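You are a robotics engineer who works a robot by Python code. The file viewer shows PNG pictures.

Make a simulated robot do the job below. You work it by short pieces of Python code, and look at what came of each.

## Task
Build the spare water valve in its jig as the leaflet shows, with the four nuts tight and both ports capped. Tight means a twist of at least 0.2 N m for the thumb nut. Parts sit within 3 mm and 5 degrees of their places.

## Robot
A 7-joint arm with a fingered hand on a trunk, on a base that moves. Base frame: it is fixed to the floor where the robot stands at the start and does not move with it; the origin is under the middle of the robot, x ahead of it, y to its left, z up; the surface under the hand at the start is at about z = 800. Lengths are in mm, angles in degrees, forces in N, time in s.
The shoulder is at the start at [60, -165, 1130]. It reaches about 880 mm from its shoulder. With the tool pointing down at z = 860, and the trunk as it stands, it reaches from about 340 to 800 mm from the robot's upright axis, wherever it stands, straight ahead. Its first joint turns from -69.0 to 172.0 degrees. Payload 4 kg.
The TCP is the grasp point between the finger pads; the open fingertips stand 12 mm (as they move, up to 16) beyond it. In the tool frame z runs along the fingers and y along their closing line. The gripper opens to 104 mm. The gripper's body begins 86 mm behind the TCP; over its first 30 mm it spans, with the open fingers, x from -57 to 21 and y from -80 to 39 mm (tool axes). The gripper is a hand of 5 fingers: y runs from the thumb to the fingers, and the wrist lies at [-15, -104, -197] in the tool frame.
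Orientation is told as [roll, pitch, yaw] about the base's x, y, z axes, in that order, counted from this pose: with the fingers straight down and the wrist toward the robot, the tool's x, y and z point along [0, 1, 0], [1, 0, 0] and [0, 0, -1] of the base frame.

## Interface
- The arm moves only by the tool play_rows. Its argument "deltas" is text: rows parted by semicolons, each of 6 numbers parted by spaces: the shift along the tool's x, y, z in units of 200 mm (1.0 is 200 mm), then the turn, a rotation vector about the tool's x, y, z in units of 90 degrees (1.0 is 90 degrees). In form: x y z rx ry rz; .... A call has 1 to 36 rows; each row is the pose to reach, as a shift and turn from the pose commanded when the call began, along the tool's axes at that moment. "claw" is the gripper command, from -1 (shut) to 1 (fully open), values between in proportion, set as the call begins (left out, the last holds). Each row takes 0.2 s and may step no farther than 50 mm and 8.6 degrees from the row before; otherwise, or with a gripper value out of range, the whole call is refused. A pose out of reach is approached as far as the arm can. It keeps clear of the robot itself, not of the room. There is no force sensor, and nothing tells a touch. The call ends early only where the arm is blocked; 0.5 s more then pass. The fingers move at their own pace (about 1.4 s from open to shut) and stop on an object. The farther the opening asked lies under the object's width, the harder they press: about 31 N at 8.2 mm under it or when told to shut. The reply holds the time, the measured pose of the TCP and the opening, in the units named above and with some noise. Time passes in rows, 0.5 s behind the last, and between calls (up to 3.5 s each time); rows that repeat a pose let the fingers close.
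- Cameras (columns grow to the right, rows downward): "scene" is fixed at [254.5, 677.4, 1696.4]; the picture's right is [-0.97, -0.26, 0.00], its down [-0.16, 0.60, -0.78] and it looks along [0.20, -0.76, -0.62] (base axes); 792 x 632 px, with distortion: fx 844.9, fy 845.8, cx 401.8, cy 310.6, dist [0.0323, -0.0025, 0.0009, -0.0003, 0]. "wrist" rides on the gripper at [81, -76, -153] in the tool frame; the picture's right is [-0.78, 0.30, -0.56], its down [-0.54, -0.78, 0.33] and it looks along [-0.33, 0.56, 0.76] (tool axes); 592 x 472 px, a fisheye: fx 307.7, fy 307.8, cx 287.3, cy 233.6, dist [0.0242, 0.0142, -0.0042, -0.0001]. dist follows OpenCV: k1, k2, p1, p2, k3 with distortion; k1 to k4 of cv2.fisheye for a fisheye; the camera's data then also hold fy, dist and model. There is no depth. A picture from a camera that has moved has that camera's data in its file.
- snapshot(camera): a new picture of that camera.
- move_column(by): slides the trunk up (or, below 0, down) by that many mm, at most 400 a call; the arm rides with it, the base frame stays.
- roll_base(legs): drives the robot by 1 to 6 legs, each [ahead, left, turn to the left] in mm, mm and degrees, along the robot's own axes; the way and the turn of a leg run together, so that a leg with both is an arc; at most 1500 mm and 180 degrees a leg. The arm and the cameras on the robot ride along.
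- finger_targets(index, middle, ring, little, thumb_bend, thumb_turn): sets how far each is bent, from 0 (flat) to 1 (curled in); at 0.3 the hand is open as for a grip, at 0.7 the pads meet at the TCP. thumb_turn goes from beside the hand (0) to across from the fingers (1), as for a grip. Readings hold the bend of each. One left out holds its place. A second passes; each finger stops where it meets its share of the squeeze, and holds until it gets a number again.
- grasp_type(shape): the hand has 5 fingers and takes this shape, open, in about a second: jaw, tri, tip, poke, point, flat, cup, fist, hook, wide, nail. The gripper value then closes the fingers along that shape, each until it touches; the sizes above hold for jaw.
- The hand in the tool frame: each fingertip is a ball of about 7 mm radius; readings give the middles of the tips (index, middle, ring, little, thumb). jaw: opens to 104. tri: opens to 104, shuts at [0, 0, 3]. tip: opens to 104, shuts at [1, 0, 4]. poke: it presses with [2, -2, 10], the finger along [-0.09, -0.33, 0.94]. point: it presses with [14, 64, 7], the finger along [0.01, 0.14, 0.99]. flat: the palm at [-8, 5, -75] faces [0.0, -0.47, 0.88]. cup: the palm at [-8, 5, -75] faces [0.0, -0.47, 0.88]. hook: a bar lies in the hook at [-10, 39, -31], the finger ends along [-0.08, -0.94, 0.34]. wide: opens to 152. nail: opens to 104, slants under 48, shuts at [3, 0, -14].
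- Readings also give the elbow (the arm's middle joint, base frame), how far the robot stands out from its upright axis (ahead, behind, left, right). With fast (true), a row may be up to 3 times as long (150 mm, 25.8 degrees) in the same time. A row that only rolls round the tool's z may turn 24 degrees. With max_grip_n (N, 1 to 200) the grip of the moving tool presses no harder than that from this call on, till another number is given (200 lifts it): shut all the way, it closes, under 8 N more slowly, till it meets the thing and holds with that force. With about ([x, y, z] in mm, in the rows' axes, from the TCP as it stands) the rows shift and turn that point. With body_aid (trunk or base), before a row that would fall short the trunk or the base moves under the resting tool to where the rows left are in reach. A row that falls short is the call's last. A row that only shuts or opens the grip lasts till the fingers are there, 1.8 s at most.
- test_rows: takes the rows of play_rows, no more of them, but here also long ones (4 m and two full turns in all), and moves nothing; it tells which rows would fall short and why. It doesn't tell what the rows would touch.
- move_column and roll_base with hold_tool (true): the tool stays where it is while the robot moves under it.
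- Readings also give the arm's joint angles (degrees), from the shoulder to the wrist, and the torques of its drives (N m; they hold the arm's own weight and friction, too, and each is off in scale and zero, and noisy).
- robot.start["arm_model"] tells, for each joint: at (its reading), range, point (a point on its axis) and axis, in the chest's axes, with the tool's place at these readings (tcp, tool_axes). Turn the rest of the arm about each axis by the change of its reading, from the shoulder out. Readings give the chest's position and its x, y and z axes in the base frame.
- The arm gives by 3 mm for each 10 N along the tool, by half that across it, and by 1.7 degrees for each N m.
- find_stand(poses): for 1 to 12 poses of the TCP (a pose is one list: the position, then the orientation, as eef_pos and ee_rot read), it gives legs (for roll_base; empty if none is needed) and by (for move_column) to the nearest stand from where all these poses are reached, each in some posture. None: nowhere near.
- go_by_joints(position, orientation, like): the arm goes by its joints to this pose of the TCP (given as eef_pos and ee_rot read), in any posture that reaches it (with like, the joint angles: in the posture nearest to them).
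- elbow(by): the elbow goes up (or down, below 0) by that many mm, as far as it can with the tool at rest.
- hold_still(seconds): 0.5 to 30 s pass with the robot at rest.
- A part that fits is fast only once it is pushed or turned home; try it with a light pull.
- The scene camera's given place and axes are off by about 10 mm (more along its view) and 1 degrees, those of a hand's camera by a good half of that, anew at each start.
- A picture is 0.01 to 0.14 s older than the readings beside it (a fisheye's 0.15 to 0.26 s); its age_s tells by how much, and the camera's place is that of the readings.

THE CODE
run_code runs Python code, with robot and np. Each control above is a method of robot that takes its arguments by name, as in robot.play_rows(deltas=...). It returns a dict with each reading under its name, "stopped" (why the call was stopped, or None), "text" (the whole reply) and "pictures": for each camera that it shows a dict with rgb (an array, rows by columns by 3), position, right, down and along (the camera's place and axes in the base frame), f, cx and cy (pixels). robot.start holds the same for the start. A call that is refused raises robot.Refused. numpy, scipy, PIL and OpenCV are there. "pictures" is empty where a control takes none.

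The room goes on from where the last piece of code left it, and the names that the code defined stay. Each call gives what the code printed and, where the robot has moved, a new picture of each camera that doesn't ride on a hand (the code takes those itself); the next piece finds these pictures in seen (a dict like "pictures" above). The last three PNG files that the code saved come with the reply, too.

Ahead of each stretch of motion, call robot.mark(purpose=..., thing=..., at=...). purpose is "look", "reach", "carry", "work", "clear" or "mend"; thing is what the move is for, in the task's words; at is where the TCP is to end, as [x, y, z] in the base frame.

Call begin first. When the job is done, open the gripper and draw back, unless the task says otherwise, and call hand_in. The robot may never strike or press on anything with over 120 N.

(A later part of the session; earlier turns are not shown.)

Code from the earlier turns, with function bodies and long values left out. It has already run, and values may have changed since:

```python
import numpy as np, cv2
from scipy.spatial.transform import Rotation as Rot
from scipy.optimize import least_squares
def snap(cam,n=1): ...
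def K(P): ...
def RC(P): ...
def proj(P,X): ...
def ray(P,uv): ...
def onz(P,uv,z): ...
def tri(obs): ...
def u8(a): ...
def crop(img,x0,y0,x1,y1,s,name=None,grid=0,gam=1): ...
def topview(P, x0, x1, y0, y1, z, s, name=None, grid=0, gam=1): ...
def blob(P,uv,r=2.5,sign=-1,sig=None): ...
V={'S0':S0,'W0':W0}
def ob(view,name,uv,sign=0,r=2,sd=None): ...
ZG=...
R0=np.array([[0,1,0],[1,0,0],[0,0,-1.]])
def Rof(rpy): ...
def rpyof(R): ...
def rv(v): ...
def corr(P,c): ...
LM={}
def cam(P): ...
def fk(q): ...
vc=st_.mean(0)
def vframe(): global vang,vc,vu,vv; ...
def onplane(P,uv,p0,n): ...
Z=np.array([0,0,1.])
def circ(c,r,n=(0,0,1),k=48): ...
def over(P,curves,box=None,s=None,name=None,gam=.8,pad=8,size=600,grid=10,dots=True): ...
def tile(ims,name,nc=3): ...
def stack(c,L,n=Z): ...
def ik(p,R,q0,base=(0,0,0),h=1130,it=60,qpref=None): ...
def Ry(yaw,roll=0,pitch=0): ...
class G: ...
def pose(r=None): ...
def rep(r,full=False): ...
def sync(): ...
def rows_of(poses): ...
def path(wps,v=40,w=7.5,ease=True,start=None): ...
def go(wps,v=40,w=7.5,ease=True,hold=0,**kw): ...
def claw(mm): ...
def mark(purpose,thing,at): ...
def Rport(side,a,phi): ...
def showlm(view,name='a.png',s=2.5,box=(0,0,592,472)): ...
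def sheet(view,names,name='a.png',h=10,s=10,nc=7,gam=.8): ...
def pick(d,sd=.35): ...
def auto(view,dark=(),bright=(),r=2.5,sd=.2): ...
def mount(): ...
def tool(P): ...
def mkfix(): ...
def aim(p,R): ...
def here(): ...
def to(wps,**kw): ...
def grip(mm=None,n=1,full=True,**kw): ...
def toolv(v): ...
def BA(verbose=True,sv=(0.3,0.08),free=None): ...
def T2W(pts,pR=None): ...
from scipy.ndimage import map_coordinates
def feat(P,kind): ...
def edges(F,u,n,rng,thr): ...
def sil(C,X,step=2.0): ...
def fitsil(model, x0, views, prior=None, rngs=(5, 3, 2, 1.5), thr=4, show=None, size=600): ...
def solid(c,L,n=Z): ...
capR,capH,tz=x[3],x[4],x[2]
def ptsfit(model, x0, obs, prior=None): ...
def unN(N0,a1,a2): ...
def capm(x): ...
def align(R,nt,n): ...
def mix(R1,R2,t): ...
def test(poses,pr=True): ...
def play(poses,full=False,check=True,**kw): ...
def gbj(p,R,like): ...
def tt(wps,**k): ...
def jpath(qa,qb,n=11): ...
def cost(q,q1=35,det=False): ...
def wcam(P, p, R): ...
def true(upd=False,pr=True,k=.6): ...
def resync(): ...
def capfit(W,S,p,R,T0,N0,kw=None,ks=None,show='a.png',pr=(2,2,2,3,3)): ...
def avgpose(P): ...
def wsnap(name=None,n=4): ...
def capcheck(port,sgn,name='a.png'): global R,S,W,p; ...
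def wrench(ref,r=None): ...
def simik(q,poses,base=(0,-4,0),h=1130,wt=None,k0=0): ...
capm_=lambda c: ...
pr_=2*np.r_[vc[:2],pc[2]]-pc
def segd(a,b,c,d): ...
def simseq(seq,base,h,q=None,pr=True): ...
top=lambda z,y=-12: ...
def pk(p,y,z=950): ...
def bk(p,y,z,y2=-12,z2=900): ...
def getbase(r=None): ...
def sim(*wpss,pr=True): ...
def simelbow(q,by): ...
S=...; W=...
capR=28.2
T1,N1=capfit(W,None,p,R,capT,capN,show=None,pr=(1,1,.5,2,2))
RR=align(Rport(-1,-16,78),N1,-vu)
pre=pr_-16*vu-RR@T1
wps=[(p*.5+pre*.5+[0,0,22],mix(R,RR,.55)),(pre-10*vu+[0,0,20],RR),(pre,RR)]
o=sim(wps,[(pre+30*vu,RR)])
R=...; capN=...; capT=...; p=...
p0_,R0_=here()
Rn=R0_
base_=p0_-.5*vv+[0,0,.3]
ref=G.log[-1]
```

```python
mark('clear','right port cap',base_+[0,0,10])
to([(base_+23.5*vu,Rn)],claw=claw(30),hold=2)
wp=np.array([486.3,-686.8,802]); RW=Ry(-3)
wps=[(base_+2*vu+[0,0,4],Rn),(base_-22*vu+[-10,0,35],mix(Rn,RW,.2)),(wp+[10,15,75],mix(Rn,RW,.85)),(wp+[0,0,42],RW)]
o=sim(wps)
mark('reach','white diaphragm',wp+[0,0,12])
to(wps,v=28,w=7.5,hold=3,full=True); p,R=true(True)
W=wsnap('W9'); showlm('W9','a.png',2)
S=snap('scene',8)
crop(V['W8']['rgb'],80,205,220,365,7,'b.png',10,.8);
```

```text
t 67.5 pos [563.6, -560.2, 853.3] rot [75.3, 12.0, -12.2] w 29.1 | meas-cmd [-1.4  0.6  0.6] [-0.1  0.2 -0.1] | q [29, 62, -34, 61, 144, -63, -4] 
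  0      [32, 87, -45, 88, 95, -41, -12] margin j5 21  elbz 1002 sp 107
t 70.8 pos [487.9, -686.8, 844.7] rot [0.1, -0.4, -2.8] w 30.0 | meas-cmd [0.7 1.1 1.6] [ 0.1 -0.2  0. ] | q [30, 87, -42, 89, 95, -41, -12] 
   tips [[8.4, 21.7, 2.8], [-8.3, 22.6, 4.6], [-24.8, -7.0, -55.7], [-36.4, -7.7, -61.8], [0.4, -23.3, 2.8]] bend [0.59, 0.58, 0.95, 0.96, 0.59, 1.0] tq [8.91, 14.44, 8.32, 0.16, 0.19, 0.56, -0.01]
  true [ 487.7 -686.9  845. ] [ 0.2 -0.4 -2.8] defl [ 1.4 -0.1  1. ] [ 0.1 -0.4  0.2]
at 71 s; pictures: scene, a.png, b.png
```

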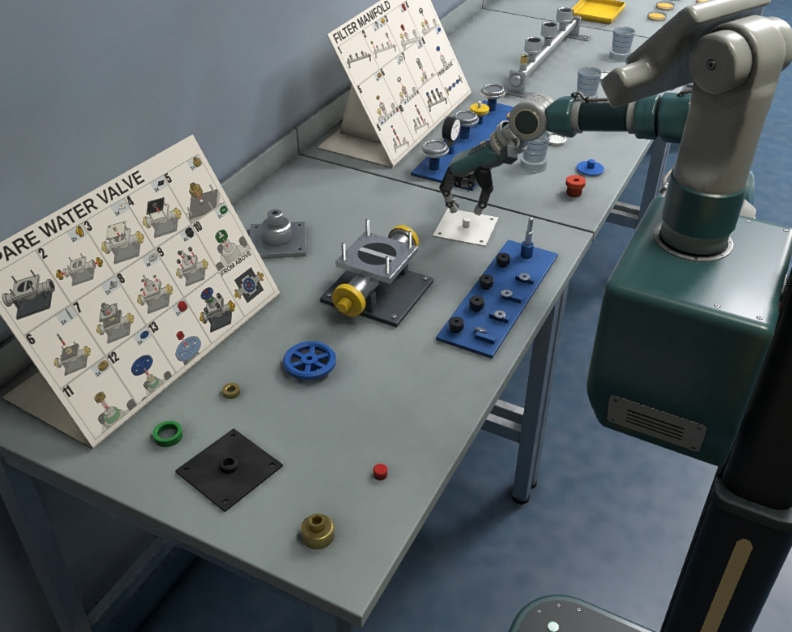

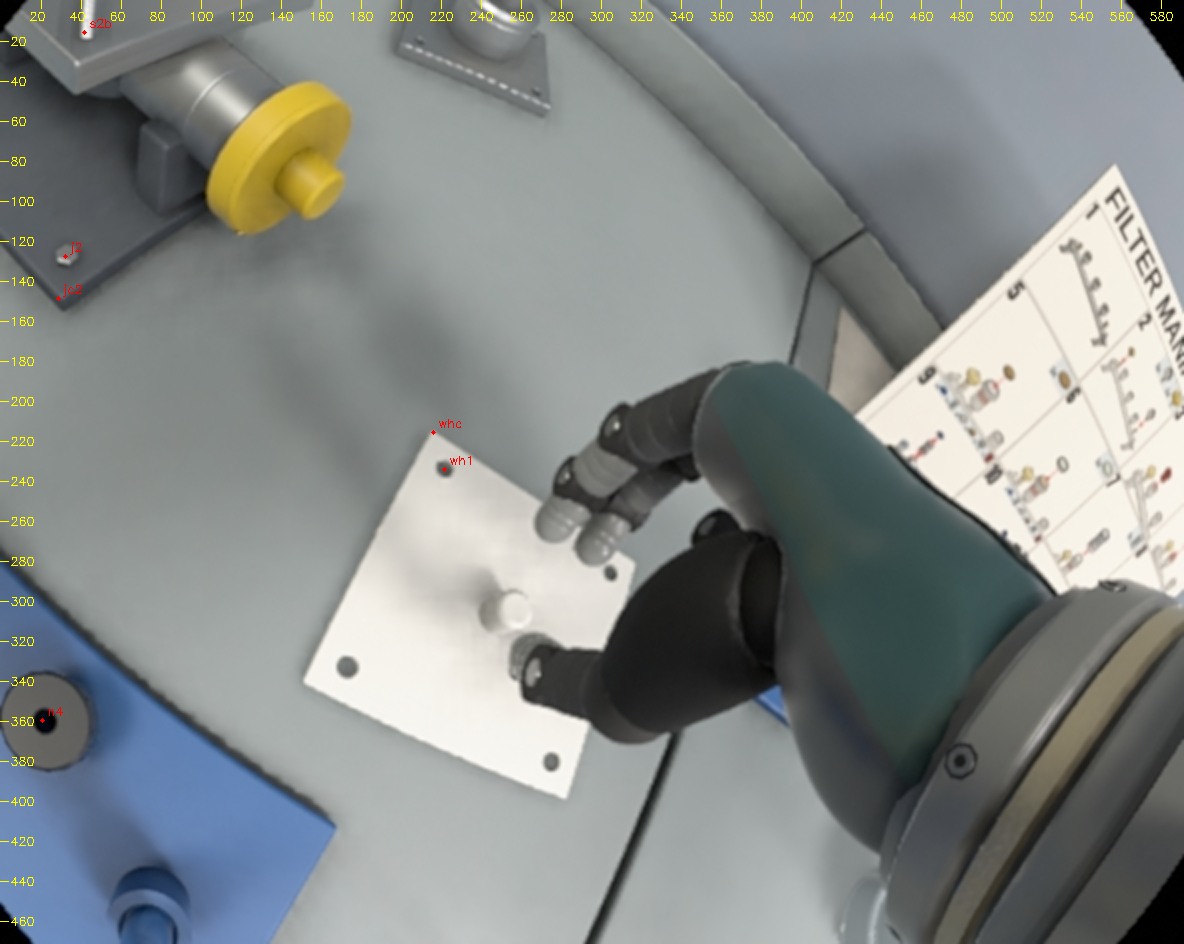

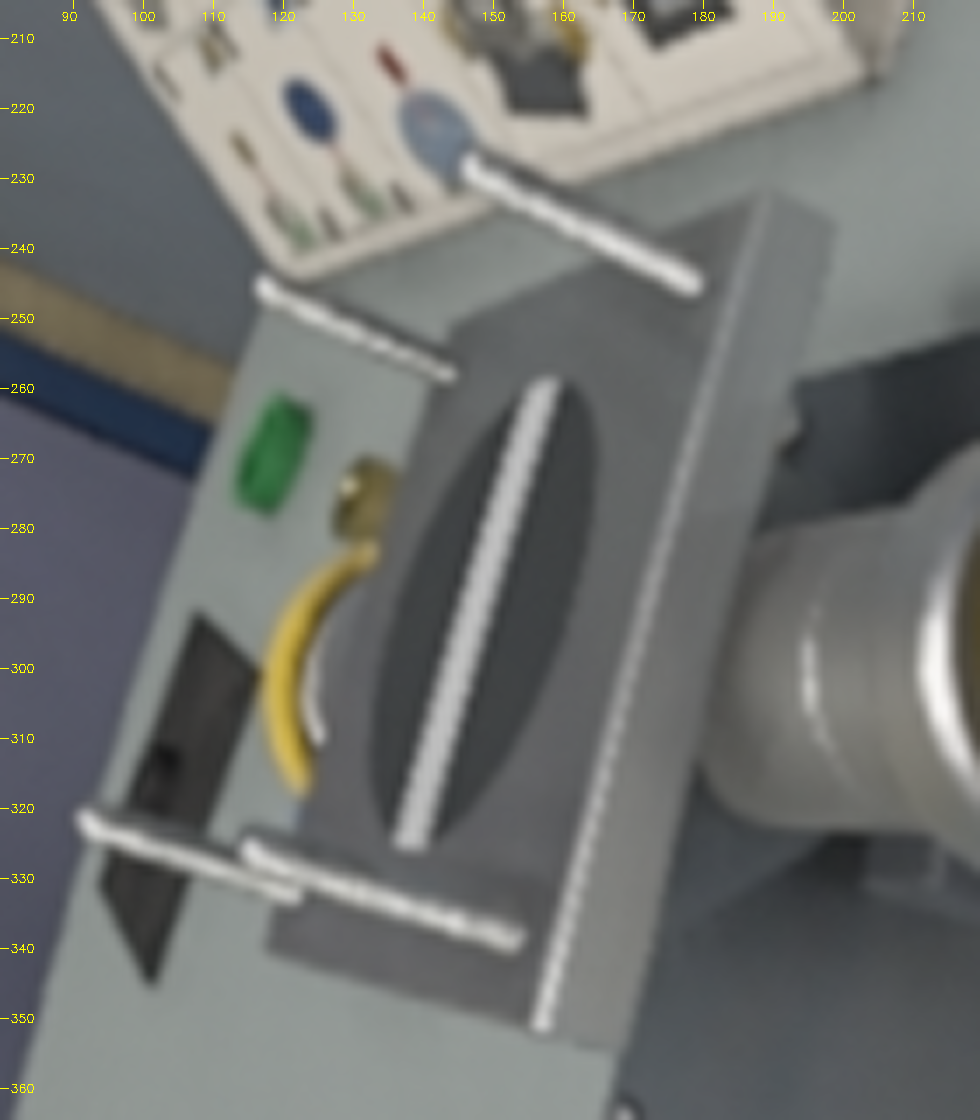

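```python
for n,s,w in (('wh1',(439.3,232.9),(221.7,233.7)),('wh2',(480.8,240.7),(173.2,332.7)),('wh3',(491.2,218.4),(275.5,380)),('wh4',(451,211.2),(305,285.7))):
    ob('S0',n,s,-1); ob('W9',n,w,-1,r=4.5)
ob('W7','wh4',(269.5,456.3),-1,r=4); ob('W9','n4',(22,360),-1,r=6,sd=.4); ob('W9','whc',(215.5,214.5),sd=.4); ob('W9','j2',(32.5,126.8),sd=.6)
ob('S0','bh2',(298.8,224.3),-1,sd=.4); ob('S0','bh3',(299.2,248.4),-1,sd=.4); ob('W7','bh2',(155.5,78.7),-1,r=4,sd=.4); ob('W7','bh3',(35.7,62.6),-1,r=5,sd=.4)
LM.pop('bh1',None)
for n,u in (('k1',(101.4,345.8)),('k3',(107.4,291.5)),('k2',(93.3,330.5)),('s3t',(146.6,227.4)),('s3b',(178.6,244.3)),('s4t',(117.3,244.7)),('s1t',(92,320.8)),('s2t',(115,325.2)),('s2b',(152.6,337.6))): ob('W8',n,u,sd=.5)
ZG.append(['wh1','wh2','wh3','wh4']); ZG.append(['bh2','bh3'])
sheet('W8',['j1','j2','jc1','jc2','t1','n1','lf1'],gam=.6)
```

```text
moved W7 bh3 (35.7, 62.6) [35.62 64.69]
at 71 s; pictures: a.png
```

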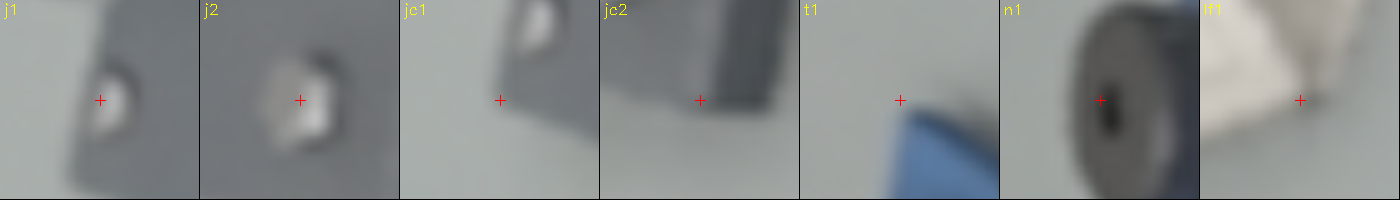

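```python
pick({'jc1':(494,105),'jc2':(705,112),'t1':(907,108),'n1':(1110,111),'lf1':(1304,98)},sd=.5)
ob('W7','bh3',(35.7,63.2),sd=.6)
BA(False,sv=(.45,.08)); vframe()
for v in ('S0','W0','W8'):
    print(v,end=''); fitsil(lambda x:[circ([x[0],x[1],vc[2]],x[2],Z,90)[:-1]],[590.4,-441,33],[(cam(v),'dark',1)],thr=2,rngs=(3,2,1.5))
x=fitsil(lambda x:[circ([x[0],x[1],x[3]],x[2],Z,90)[:-1]],[590.4,-441,33,882],[(cam(v),'dark',1) for v in ('S0','W0','W8')],thr=2,rngs=(3,2,1.5),show='a.png',size=450)
H=np.array([LM['wh%d'%i] for i in (1,2,3,4)]); print(H,H.mean(0),np.linalg.norm(H-np.roll(H,1,0),axis=1))
a=H[0]-H[1]+H[3]-H[2]; print(np.degrees(np.arctan2(a[1],a[0])))
wp=H.mean(0)
over(cam('W9'),stack(wp,[(0,6),(14,6)])+[circ(H[0],3.5),circ(H[1],3.5)],size=800,name='b.png',gam=1.6);
print([ (n,np.round(LM[n],1).tolist()) for n in ('bh2','bh3','bon','k1','k3','n4','w2')])
```

```text
S [ 6.33 -1.52 -6.84 -0.29  0.08 -0.46] [1.83 1.81 1.8  0.07 0.07 0.06] 
W [ 3.2  -1.74 -2.16  0.36  0.51  0.45] [0.34 0.36 0.56 0.06 0.06 0.06] cost 130 dof 272
S0 rms 0.28  [('k1', [1.5, -0.7])]
W0 rms 0.31 [ 0.31  0.08 -0.01 -0.02 -0.   -0.08] []
W1 rms 0.25 [ 0.4  -0.13  0.54  0.01 -0.02 -0.07] [('s1t', [0.6, -0.9])]
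W2 rms 0.24 [ 1.19 -1.84 -1.96  0.02 -0.09 -0.04] []
W3 rms 0.16 [-0.29 -0.04 -0.07 -0.03 -0.02  0.02] []
W4 rms 0.25 [ 0.91 -0.35  0.05  0.01  0.15 -0.08] []
W5 rms 0.24 [ 0.09  0.27 -0.03 -0.   -0.02  0.08] []
W6 rms 0.33 [-0.4  -0.36 -0.3   0.04 -0.06  0.02] []
W7 rms 0.06 [ 0.19 -0.31  0.13  0.05  0.02  0.01] []
W8 rms 0.32 [-0.18  0.12  0.25  0.03  0.02  0.02] []
W9 rms 0.08 [-0.32  0.19  0.12 -0.03 -0.04  0.02] []
vc [ 590.7  -441.82  882.29] ang -11.955855511801365 81.78216086300597 81.85030079768408
S0  fit [ 591.35 -440.98   32.66] [(78, 0.06)]
W0  fit [ 591.34 -441.28   32.47] [(80, 0.05)]
W8  fit [ 590.31 -443.24   32.41] [(74, 0.07)]
  fit [ 591.49 -441.54   32.59  881.69] [(78, 0.08), (79, 0.14), (75, 0.15)]
[[ 528.1  -647.37  802.77]
 [ 446.53 -642.81  802.77]
 [ 442.12 -724.48  802.69]
 [ 523.57 -729.03  802.72]] [ 485.08 -685.92  802.74] [81.79 81.7  81.8  81.58]
-3.1957350665987705
[('bh2', [792.5, -592.8, 809.3]), ('bh3', [763.5, -516.7, 809.3]), ('bon', [815.3, -538.2, 865.7]), ('k1', [603.3, -29.8, 801.7]), ('k3', [742.8, 20.7, 802.0]), ('n4', [393.7, -570.4, 828.4]), ('w2', [371.6, -416.4, 819.7])]
at 71 s; pictures: a.png, b.png
```

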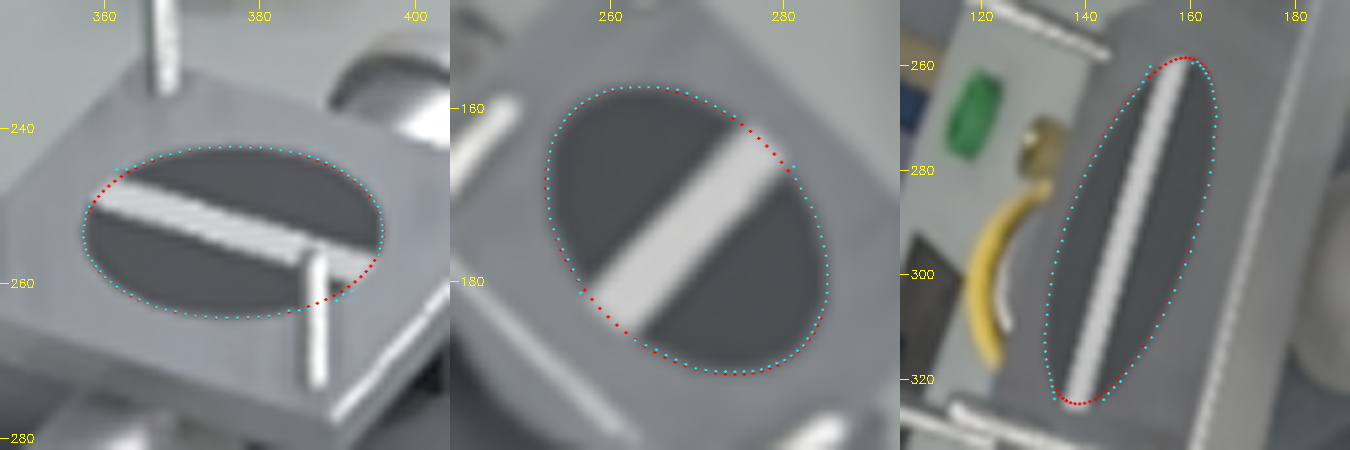

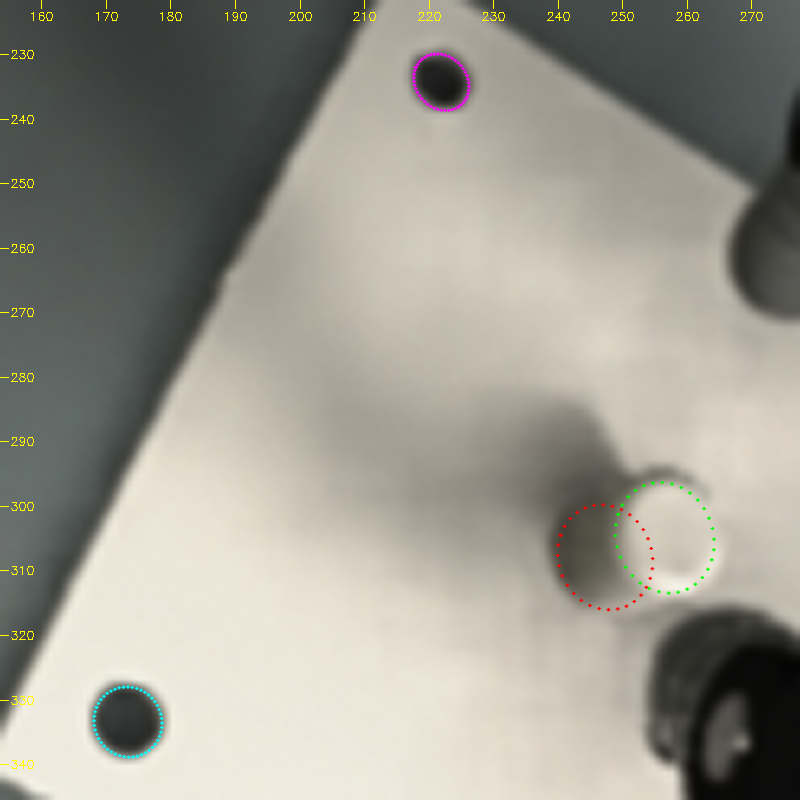

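```python
VCn=np.array([591.2,-441.6,881.8]); vang=-11.95
def sq(c,R,h=40.9): return np.array(c)+np.array([[h,h,0],[-h,h,0],[-h,-h,0],[h,-h,0]])@R.T
STUD=sq(VCn,rv([0,0,vang])); print(STUD)
gW=np.r_[wp[:2],816.0]-RW@[0,1.0,0]
mark('reach','white diaphragm',gW)
to([(gW,RW)],v=10,hold=3,claw=claw(26)); p,R=true(True)
r=grip(6,n=1,max_grip_n=6); p,R=true(True)
W=wsnap(); crop(W['rgb'],140,180,340,420,3.5,'a.png',20,1.2);
```

```text
[[ 639.68 -410.06  881.8 ]
 [ 559.66 -393.12  881.8 ]
 [ 542.72 -473.14  881.8 ]
 [ 622.74 -490.08  881.8 ]]
t 72.5 pos [485.7, -685.8, 816.2] rot [-0.3, 0.2, -3.0] w 25.1 | meas-cmd [1.5 1.1 1.7] [-0.2  0.1 -0. ] | q [28, 85, -43, 88, 93, -38, -12] 
  true [ 484.6 -684.6  816.2] [-0.2  0.1 -2.9] defl [0.5 1.2 0.2] [-0.2  0.1  0.1]
t 73.8 pos [485.8, -685.8, 816.2] rot [-0.3, 0.2, -3.0] w 8.5 | meas-cmd [1.6 1.1 1.7] [-0.2  0.1 -0. ] | q [28, 85, -43, 88, 93, -38, -12] 
   tips [[9.4, 8.2, 3.7], [-8.7, 10.2, 3.0], [-24.9, -6.5, -60.2], [-35.6, -7.7, -66.7], [0.7, -12.1, 3.0]] bend [0.68, 0.68, 0.98, 1.0, 0.66, 1.0] tq [8.59, 15.78, 8.65, 0.55, 0.13, 0.56, -0.06]
  true [ 484.7 -684.6  816.2] [-0.2  0.1 -2.9] defl [0.3 0.5 0. ] [-0.1  0.   0. ]
at 74 s; pictures: scene, a.png
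```

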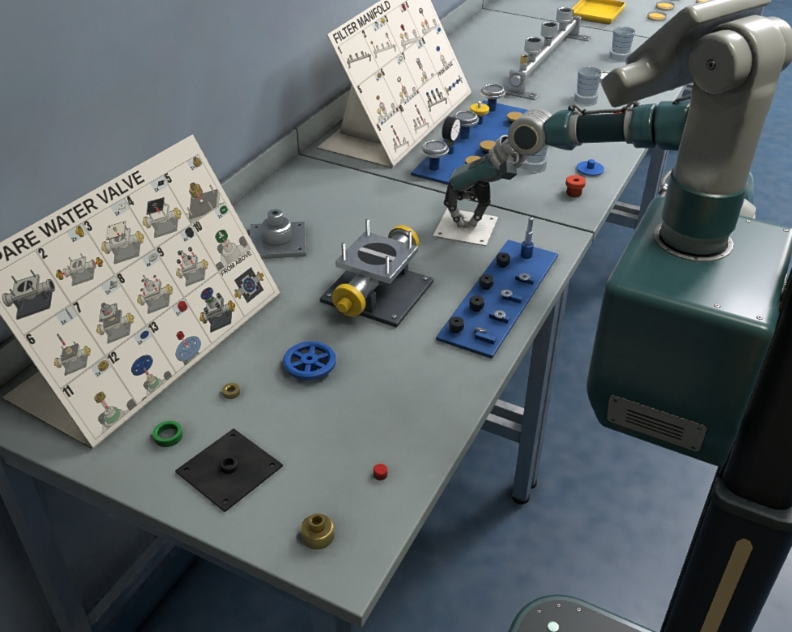

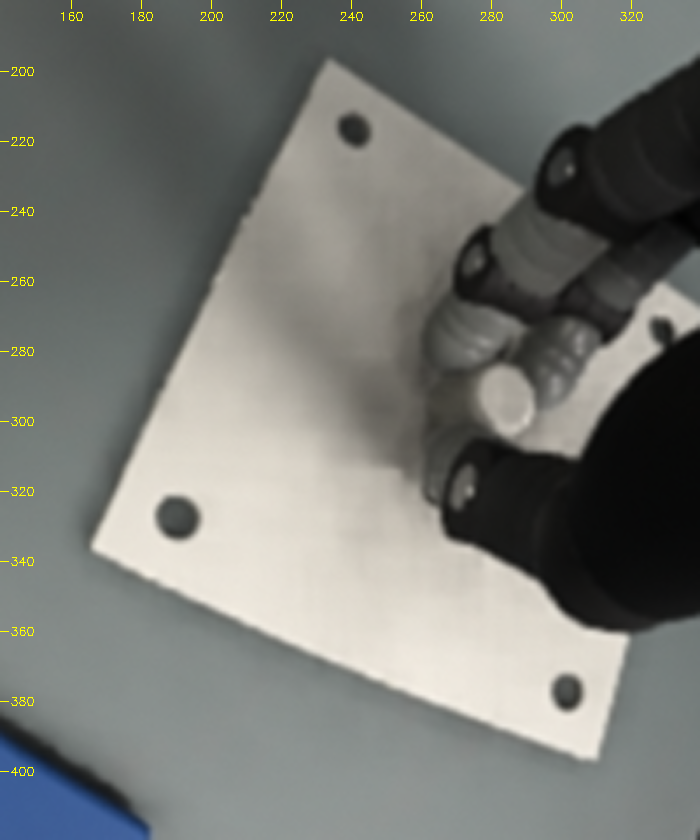

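```python
HANDMASK=np.array([[255,262],[266,240],[290,215],[355,176],[395,176],[450,220],[592,285],[592,472],[432,472],[436,425],[395,385],[378,350],[318,368],[292,350],[262,340],[254,320],[256,285]],np.int32)
def nothand(u): return np.array([cv2.pointPolygonTest(HANDMASK,(float(a),float(b)),False)<0 for a,b in u])
def fitcurves(model,x0,views,prior=None,rngs=(4,2.5,1.5),thr=4,show=None,size=700,pr=True,gam=.8):
    # model(x) -> list of (points, sign): sign +1 bright on the left-hand normal's inner side, -1 dark, 0 either. views: (camera, weight, keep)
    x=np.array(x0,float);Fs=[cv2.GaussianBlur(v[0]['rgb'].mean(2).astype(np.float32),(0,0),.5) for v in views]
    for rng in rngs:
        M=[]
        for v,F in zip(views,Fs):
            for j,(X,sg) in enumerate(model(x)):
                u=proj(v[0],X);t=np.gradient(u,axis=0);n=np.c_[t[:,1],-t[:,0]];n/=np.linalg.norm(n,axis=1)[:,None]+1e-9
                d1,o1=edges(F,u,n,rng,thr);d2,o2=edges(-F,u,n,rng,thr)
                if sg==0:
                    g=lambda d:np.abs(map_coordinates(F,(u+n*(d[:,None]+.7)).T[::-1],order=1,mode='nearest')-map_coordinates(F,(u+n*(d[:,None]-.7)).T[::-1],order=1,mode='nearest'))
                    a=o1&(~o2|(g(d1)>g(d2)));d=np.where(a,d1,d2);ok=o1|o2
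                else: d,ok=(d1,o1) if sg>0 else (d2,o2)
                ok=ok&(u[:,0]>3)&(u[:,1]>3)&(u[:,0]<F.shape[1]-4)&(u[:,1]<F.shape[0]-4)
                if v[2] is not None: ok&=v[2](u)
                M.append((v,j,ok,n[ok],(u+n*d[:,None])[ok]))
        def f(x,det=False):
            Xs=model(x);r=[((proj(v[0],Xs[j][0][ok])-e)*n).sum(1) if ok.any() else np.zeros(0) for v,j,ok,n,e in M]
            if det: return r
            r=[q/(1+(q/.4)**2)**.4*m[0][1] for q,m in zip(r,M)]
            if prior is not None: r.append((x-x0)/np.array(prior)*.5)
            return np.concatenate(r)
        x=least_squares(f,x).x
    if pr: print('  fit',np.round(x,2),[(len(r),round(float(np.median(np.abs(r))),2)) for r in f(x,True) if len(r)])
    if show: tile([over(v[0],[a for a,b in model(x)],size=size,gam=gam,grid=20) for v in views],show)
    return x
def line(a,b,k=25,m=.04): return np.array(a)+(np.array(b)-a)*np.linspace(m,1-m,k)[:,None]
def platecurves(c,R,half=52.3,rh=3.5,sg=1,th=0):
    # top face outline (counter-clockwise from above) and holes
    q=sq(c,R,half); out=[(line(q[i],q[(i+1)%4]),0) for i in range(4)]
    return out+[(circ(h,rh,R[:,2],20)[:-1],0) for h in sq(c,R)]
class Held: pass
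def platefit(W,p,R,T0,R0_,prior=(2,2,1,3,3,3),show=None,half=52.3,rh=3.5,rngs=(4,2.5,1.5),thr=4,gam=.8):
    un=lambda x:(T0+x[:3],rv(x[3:6])@R0_)
    x=fitcurves(lambda x:platecurves(p+R@un(x)[0],R@un(x)[1],half+x[6],rh),np.zeros(7),[(wcam(W,p,R),1,nothand)],prior=list(prior)+[.2],show=show,rngs=rngs,thr=thr,gam=gam)
    return un(x)
T0=R.T@(wp-p); RP0=R.T@rv([0,0,-3.2])
Tp,Rp=platefit(W,p,R,T0,RP0,prior=(2,2,.3,.3,.3,3)); print(Tp,rpyof(R@Rp@R0),p+R@Tp)
Rt=rv([0,0,vang])@Rp.T; pt=np.r_[VCn[:2],923.5]-Rt@Tp; print(pt,rpyof(Rt))
p0_,R0_=here()
wps=[(p0_+[0,0,14],R0_),(p0_+[15,40,105],R0_),(pt+[-25,-60,18],mix(R0_,Rt,.8)),(pt+[0,0,8],Rt),(pt,Rt)]
o=sim(wps)
mark('carry','white diaphragm',pt)
play(path([aim(*wps[0])],v=7,ease=False)+path([aim(*w) for w in wps[1:]],v=28,start=aim(*wps[0]))+[aim(pt,Rt)]*3,True); p,R=true(True)
W=wsnap('W10'); S=snap('scene',8)
Tp,Rp=platefit(W,p,R,Tp,Rp,show='b.png'); print(Tp,rpyof(R@Rp@R0),p+R@Tp)
showlm('W10','a.png',2)
```

```text
fit [ 0.6   0.5   0.08  0.15 -0.02 -0.92 -0.32] [(25, 0.16), (25, 0.06), (5, 0.04), (9, 0.04), (20, 0.11), (20, 0.13), (20, 0.09)]
[-0.61  1.01 13.5 ] [-0.01  0.15 -2.28] [ 485.61 -685.34  802.66]
[ 590.35 -440.74  937.  ] [ -0.19  -0.04 -12.61]
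  0      [53, 57, -42, 113, 51, -84, 43] margin j4 31  elbz 1025 sp 181
t 77.8 pos [589.0, -440.6, 934.8] rot [-0.3, 0.0, -12.6] w 8.4 | meas-cmd [-1.   2.2 -0.5] [-0.1  0.1  0. ] | q [53, 57, -43, 114, 50, -85, 43] 
   tips [[9.4, 8.2, 3.7], [-9.7, 10.7, 3.8], [-25.8, -4.1, -65.3], [-36.5, -5.0, -70.3], [0.7, -12.1, 3.0]] bend [0.68, 0.68, 1.0, 1.0, 0.66, 1.0] tq [12.95, 7.12, 7.98, 1.92, -0.53, 0.52, -0.04]
  true [ 589.3 -439.8  935.2] [ -0.3   0.  -12.5] defl [-1.   0.9 -1.8] [-0.1  0.1  0.1]
  fit [-0.34 -0.36  0.33  0.92 -1.28  1.44 -0.32] [(25, 0.15), (24, 0.17), (5, 0.11), (9, 0.13), (20, 0.16), (20, 0.09), (20, 0.23)]
[-0.96  0.65 13.83] [ -1.38   0.96 -13.33] [ 589.75 -440.95  921.41]
at 78 s; pictures: scene, b.png, a.png
```

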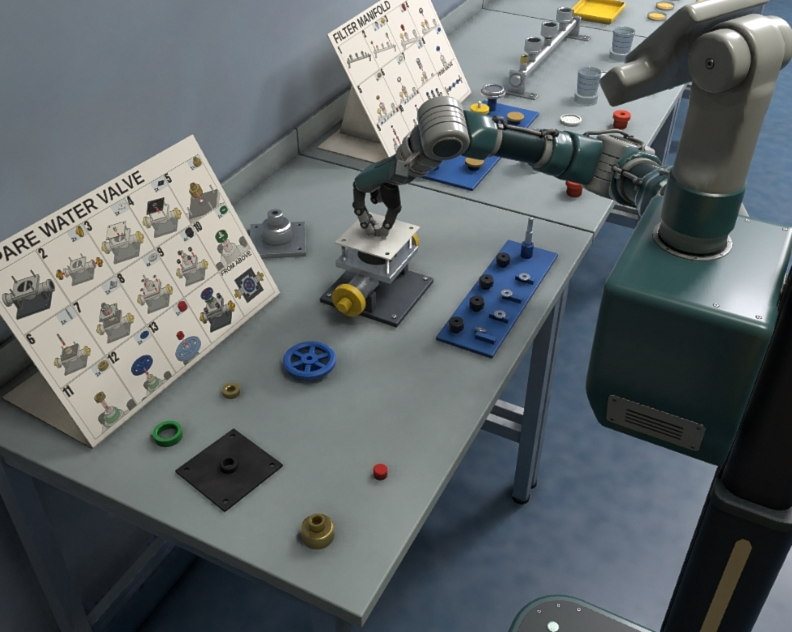

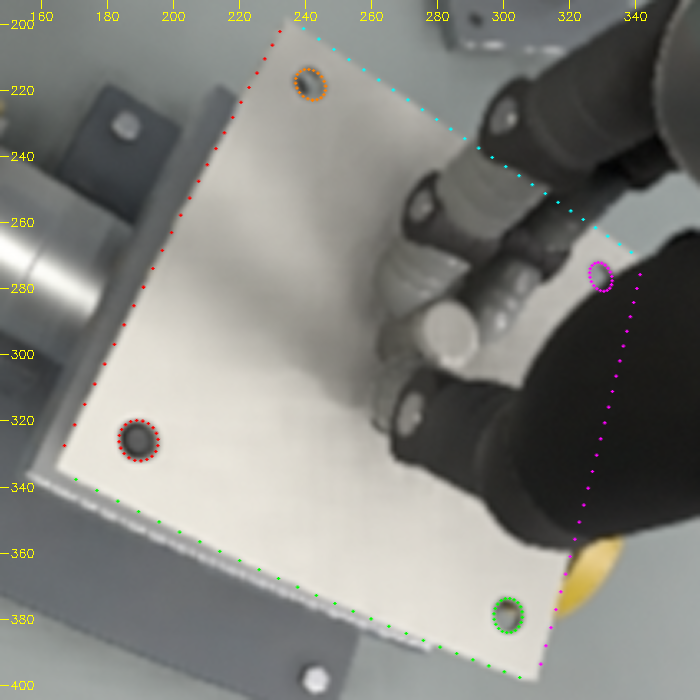

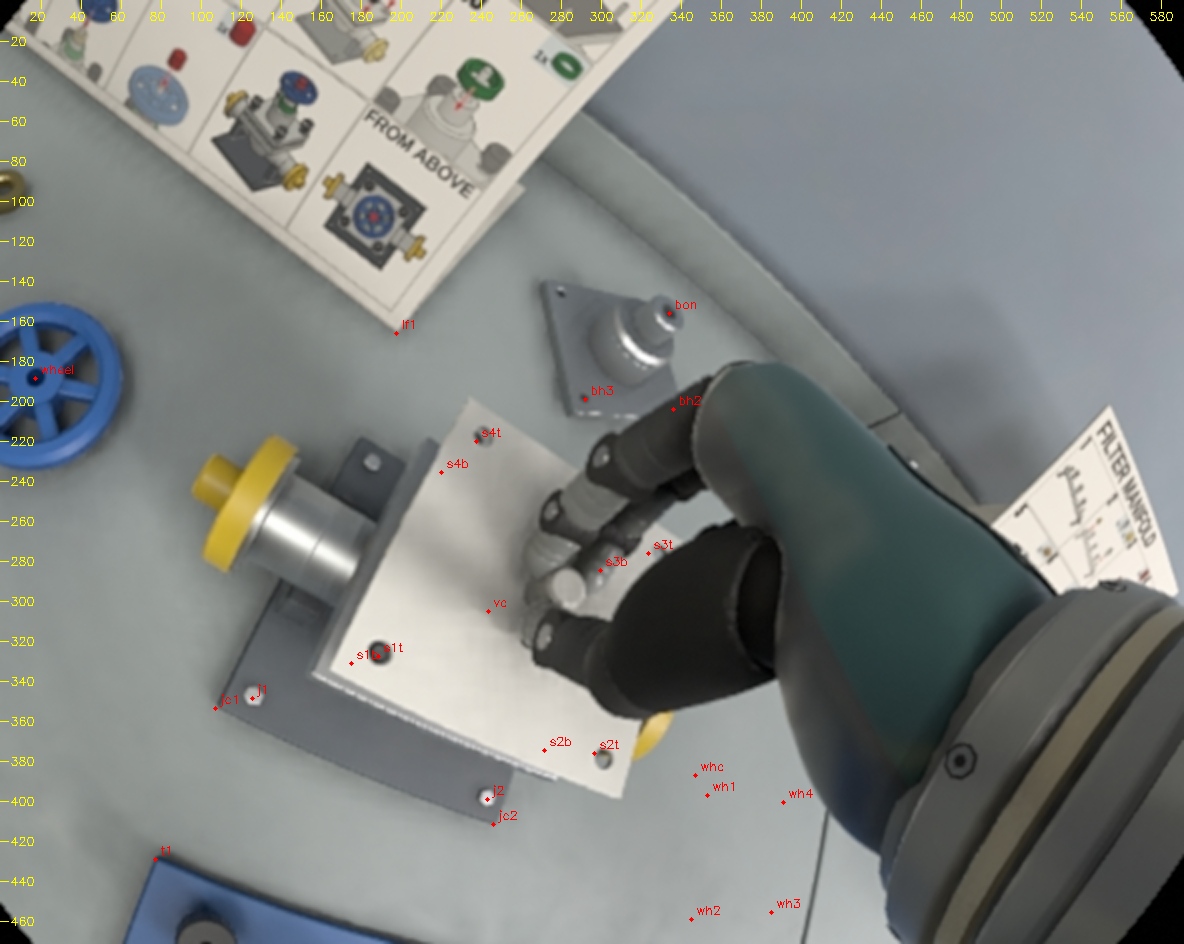

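```python
sheet('W10',['j1','j2','jc1','jc2','t1','wheel','lf1','bon','bh3','s1t','s2t','s4t','s3t'],gam=.8)
cur=[circ(s+[0,0,32.7],2.5) for s in STUD]+[circ(h,3.5) for h in sq(p+R@Tp,R@Rp)]
over(cam(S),cur,size=1000,name='b.png',pad=10);
```

```text
at 78 s; pictures: a.png, b.png
```

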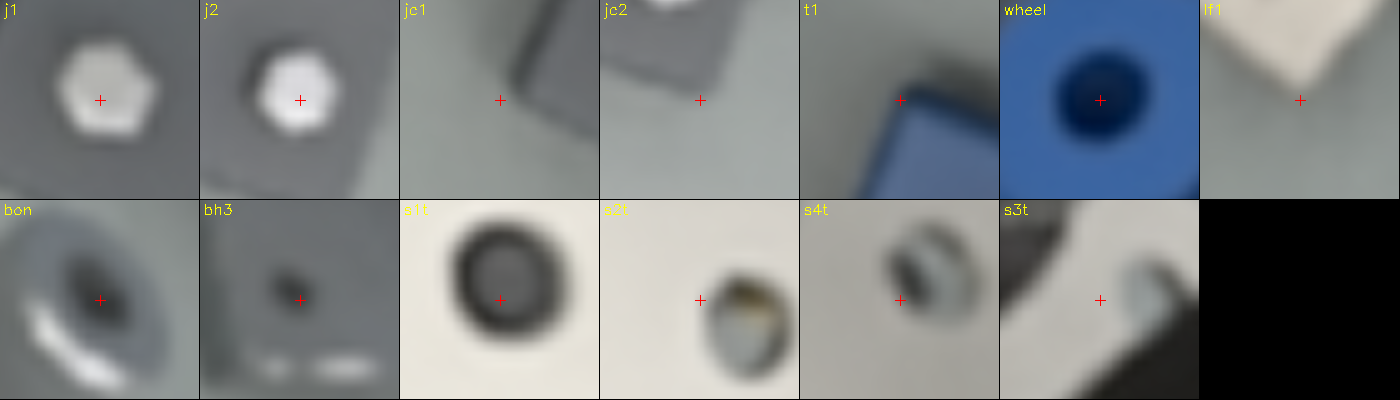

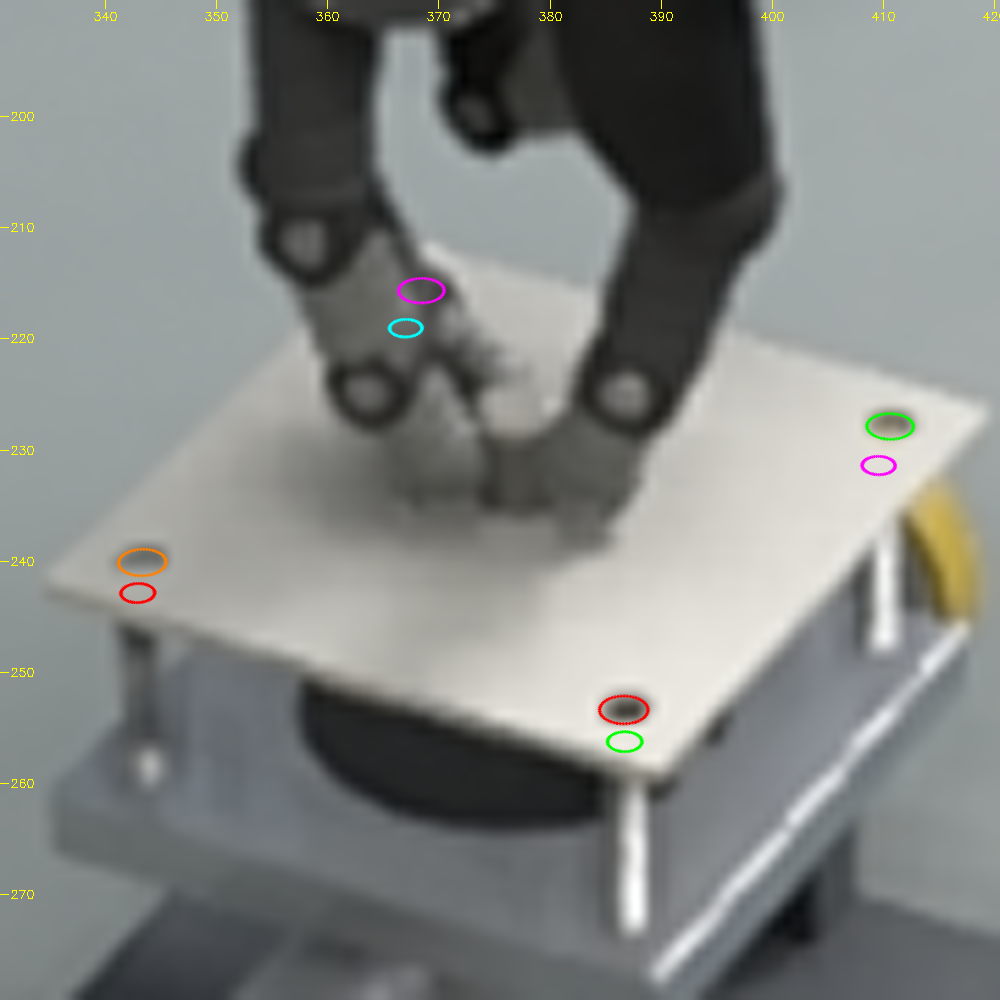

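```python
pick({'j1':(106,90),'j2':(299,92),'jc1':(514,92),'jc2':(708,98),'t1':(904,96),'wheel':(1102,96),'lf1':(1299,95),'bon':(97,293),'bh3':(292,292)},sd=.35)
u_s1=G.sheet[1]['s1t']+np.array([.6,-2.0])
BA(False,sv=(.45,.08)); vframe()
x=fitsil(lambda x:[circ([x[0],x[1],x[3]],x[2],Z,90)[:-1]],[591.4,-441,32.6,882],[(cam(v),'dark',1) for v in ('S0','W0','W8')],thr=2,rngs=(3,2,1.5))
p,R=toolv('W10'); print('tool',p,rpyof(R))
print('s1 top seen',onz(cam('W10'),u_s1,914.5),'model',STUD[1])
def platereport(p,R,Tp,Rp):
    c=p+R@Tp;Rw=R@Rp;print('plate',np.round(c,2),np.round(Rot.from_matrix(Rw).as_euler('xyz',degrees=True),2));print(np.round(sq(c,Rw)-STUD,1).tolist())
platereport(p,R,Tp,Rp)
```

```text
S [ 6.14 -2.18 -7.64 -0.32  0.09 -0.48] [1.79 1.77 1.7  0.07 0.07 0.06] 
W [ 3.22 -1.75 -2.35  0.36  0.5   0.45] [0.33 0.35 0.54 0.06 0.06 0.06] cost 139 dof 290
S0 rms 0.29  [('k1', [1.5, -0.7])]
W0 rms 0.33 [ 0.35  0.1   0.02 -0.01  0.   -0.08] [('jc1', [0.6, -0.8])]
W1 rms 0.25 [ 0.39 -0.19  0.54  0.   -0.03 -0.08] [('s1t', [0.5, -0.9])]
W2 rms 0.24 [ 1.15 -1.87 -1.93  0.03 -0.1  -0.04] []
W3 rms 0.16 [-0.33 -0.07 -0.05 -0.02 -0.03  0.02] []
W4 rms 0.25 [ 0.91 -0.39  0.05  0.02  0.15 -0.08] []
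W5 rms 0.24 [ 0.08  0.23  0.    0.   -0.03  0.07] []
W6 rms 0.30 [-0.32 -0.41 -0.19  0.04 -0.05  0.01] []
W7 rms 0.10 [ 0.15 -0.33  0.05  0.07  0.01 -0.01] []
W8 rms 0.34 [-0.11  0.07  0.26  0.04  0.03  0.02] []
W9 rms 0.08 [-0.34  0.17  0.18 -0.02 -0.04  0.02] []
W10 rms 0.14 [-0.06  0.28 -0.17 -0.06  0.01  0.04] []
vc [ 590.76 -441.82  882.3 ] ang -11.958191272596366 81.82550672158338 81.87255513884799
  fit [ 591.56 -441.52   32.61  881.69] [(78, 0.08), (79, 0.14), (75, 0.15)]
tool [ 588.84 -439.84  935.2 ] [ -0.29   0.03 -12.6 ]
s1 top seen [[ 559.83 -393.31  914.5 ]] model [ 559.66 -393.12  881.8 ]
plate [ 589.24 -440.98  921.38] [ -1.38   0.98 -13.4 ]
[[-1.2, -0.6, 37.9], [-0.7, 1.4, 39.3], [-2.7, 1.9, 41.3], [-3.2, -0.2, 39.9]]
at 78 s; pictures: none, as the robot has not moved
```

```python
VCn=np.array([591.45,-441.6,881.8]); RV=rv([0,0,vang]); STUD=sq(VCn,RV)
BL={'j1':(1,4.2),'j2':(1,4.2),'j4':(1,4.2),'wheel':(-1,4.2),'bon':(-1,5)}
def measure(C,n):
    sg,rad=BL[n];d=np.linalg.norm(LM[n]-C['position']);u=proj(C,LM[n])[0]
    if not(8<u[0]<584 and 8<u[1]<464) or not nothand([u])[0]: return None
    return blob(C,u,rad*307/d,sg)
C=cam('W10'); LM['j4']=onz(C,blob(C,(185.5,230.5),4.5,1),LM['j1'][2])[0]
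BOFF={n:measure(C,n)-proj(C,LM[n])[0] for n in BL}; print(BOFF)
def locate(W,names=None,pr=True):
    p,R=tool(W); C=wcam(W,p,R); o={}
    for n in names or BL:
        try: u=measure(C,n)
        except Exception: u=None
        if u is not None and np.linalg.norm(u-BOFF.get(n,0)-proj(C,LM[n])[0])<3: o[n]=u-BOFF.get(n,0)*.5
    if not o: return p,R
    def f(x):
        e=(proj(wcam(W,p+x[:3],rv(x[3:])@R),[LM[n] for n in o])-np.array(list(o.values()))).ravel()/.3
        return np.r_[e/(1+(e/2)**2)**.3,x[:3]/.5,x[3:]/.07]
    s=least_squares(f,np.zeros(6))
    if pr: print('  locate',list(o),np.round(s.x,2),'res %.2f'%(np.abs(s.fun[:-6]).max()*.3))
    return p+s.x[:3],rv(s.x[3:])@R
def nudge(p,R,pt,Rt,**kw):
    # shift the commanded pose by the difference between wanted and measured
    G.op=p-G.cp; G.oR=R@G.cR.T; return to([(pt,Rt)],**kw)
Rt=RV@Rp.T; pt=np.r_[VCn[:2],918.3]-Rt@Tp
nudge(p,R,pt,Rt,v=3,hold=4)
W=wsnap(); p,R=locate(W); Tp,Rp=platefit(W,p,R,Tp,Rp,show='b.png',prior=(1,1,.5,2,2,2)); platereport(p,R,Tp,Rp)
```

```text
{'j1': array([0.02, 0.33]), 'j2': array([-0.09,  0.18]), 'j4': array([-0.02, -0.03]), 'wheel': array([-0.11,  0.37]), 'bon': array([0.37, 0.58])}
t 79.1 pos [591.0, -441.8, 933.3] rot [1.4, -1.0, -11.2] w 8.4 | meas-cmd [-0.8  1.9  1.1] [0.2 0.  0. ] | q [51, 58, -42, 114, 52, -81, 42] 
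  locate ['j1', 'j2', 'j4', 'wheel', 'bon'] [ 0.15 -0.4  -0.13 -0.01  0.01 -0.01] res 0.31
  fit [-0.07  0.01  0.15 -0.12 -0.24  0.01 -0.23] [(25, 0.17), (25, 0.08), (5, 0.11), (9, 0.04), (20, 0.39), (20, 0.06), (20, 0.07)]
plate [ 591.73 -442.13  919.09] [  0.04  -0.24 -12.01]
[[0.3, -0.6, 37.5], [0.3, -0.5, 37.1], [0.2, -0.5, 37.1], [0.2, -0.6, 37.4]]
at 79 s; pictures: scene, b.png
```

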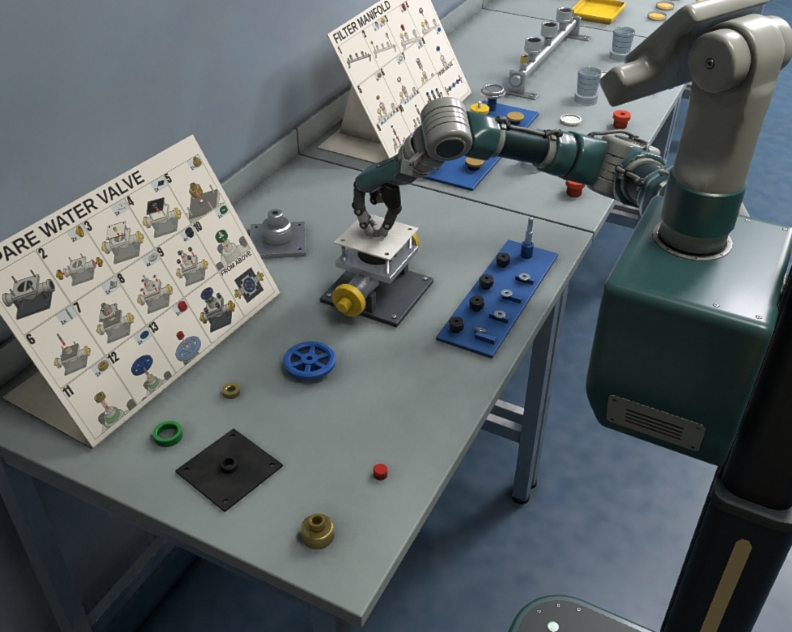

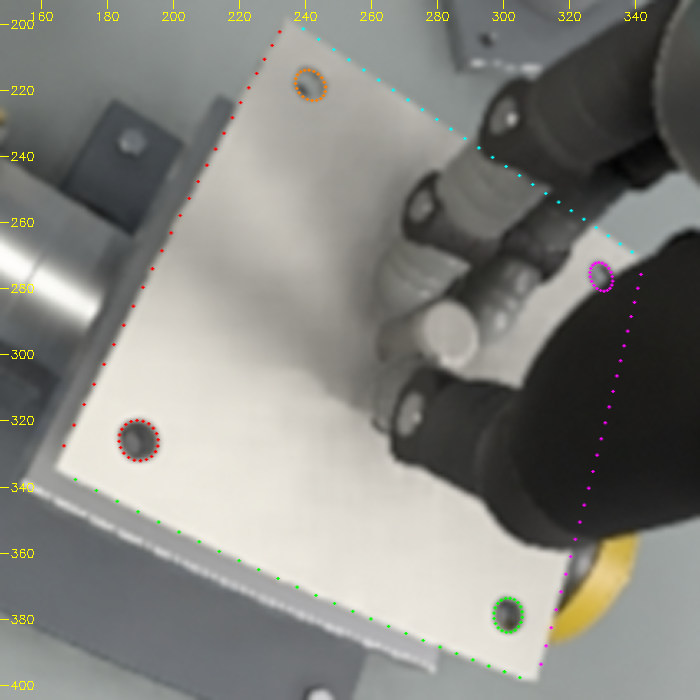

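```python
Rt=RV@Rp.T; pt=np.r_[VCn[:2]+[0,.1],910]-Rt@Tp
G.op=p-G.cp; G.oR=R@G.cR.T
to([(pt+[0,0,7],Rt),(pt,Rt)],v=2.5,hold=2)
W=wsnap(); p,R=locate(W); Tp,Rp=platefit(W,p,R,Tp,Rp,show='b.png',prior=(1,1,2,3,3,2)); platereport(p,R,Tp,Rp)
```

```text
t 80.6 pos [590.5, -441.7, 925.3] rot [1.4, -1.0, -11.2] w 8.3 | meas-cmd [-1.1  1.4  2.2] [ 0.2 -0.2 -0.1] | q [50, 58, -42, 114, 51, -80, 42] 
  locate ['j1', 'j2', 'j4', 'wheel', 'bon'] [ 0.39  0.12 -0.51 -0.01 -0.01  0.02] res 0.33
  fit [-0.1  -0.15  0.18  0.84  1.08 -0.09 -0.13] [(25, 0.17), (25, 0.08), (5, 0.07), (9, 0.08), (18, 0.81), (20, 0.55), (17, 0.23)]
plate [ 592.05 -442.69  910.57] [  1.12   0.73 -11.86]
[[0.6, -1.0, 29.0], [0.5, -1.2, 30.1], [0.6, -1.2, 28.5], [0.7, -1.0, 27.5]]
at 81 s; pictures: scene, b.png
```

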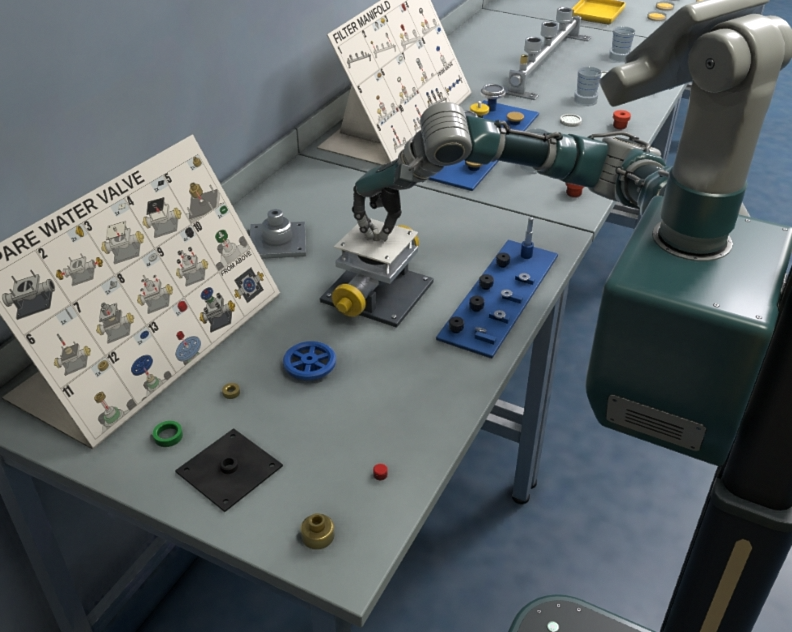

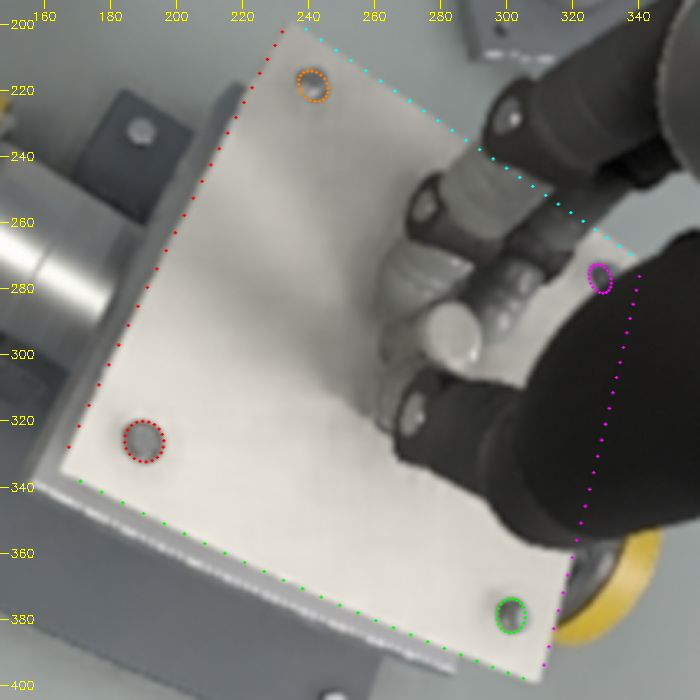

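```python
S=snap('scene',6); a=crop(S['rgb'],325,205,430,290,6,None,0,1.0)
p0_,R0_=here()
to([(p0_+[-.4,.8,-25.3],R0_)],v=5,hold=3,full=True); true()
W=wsnap(); p,R=locate(W); Tp,Rp=platefit(W,p,R,Tp,Rp,show='b.png',prior=(1,1,2,3,3,2)); platereport(p,R,Tp,Rp)
S=snap('scene',6); tile([a,crop(S['rgb'],325,205,430,290,6,None,0,1.0)],'a.png')
```

```text
t 82.7 pos [590.1, -440.4, 898.6] rot [1.4, -1.0, -11.2] w 8.3 | meas-cmd [-1.1  1.9  0.8] [ 0.2 -0.2 -0.1] | q [48, 58, -44, 113, 49, -76, 44] 
   tips [[9.4, 8.2, 3.7], [-9.7, 10.7, 3.8], [-25.8, -4.1, -65.3], [-36.5, -5.0, -70.3], [0.7, -12.1, 3.0]] bend [0.69, 0.68, 1.0, 1.0, 0.66, 1.0] tq [13.27, 7.14, 7.9, 2.69, -0.59, 0.55, 0.04]
  true [ 590.8 -441.   898.9] [  1.4  -1.  -11.2] defl [ 0.5 -1.1  0.2] [ 0.  -0.2 -0.1]
  locate ['j1', 'j2', 'j4', 'wheel', 'bon'] [ 0.42  0.48 -0.13  0.01 -0.02  0.01] res 0.31
  fit [-0.26 -0.02  0.27 -1.09 -1.37  0.12 -0.05] [(25, 0.14), (25, 0.2), (3, 0.15), (7, 0.12), (15, 0.81), (17, 0.5), (16, 0.18)]
plate [ 591.78 -441.67  884.29] [ -0.22  -0.43 -12.06]
[[0.4, -0.2, 2.6], [0.4, -0.0, 2.0], [0.3, 0.0, 2.3], [0.2, -0.1, 3.0]]
at 83 s; pictures: scene, b.png, a.png
```

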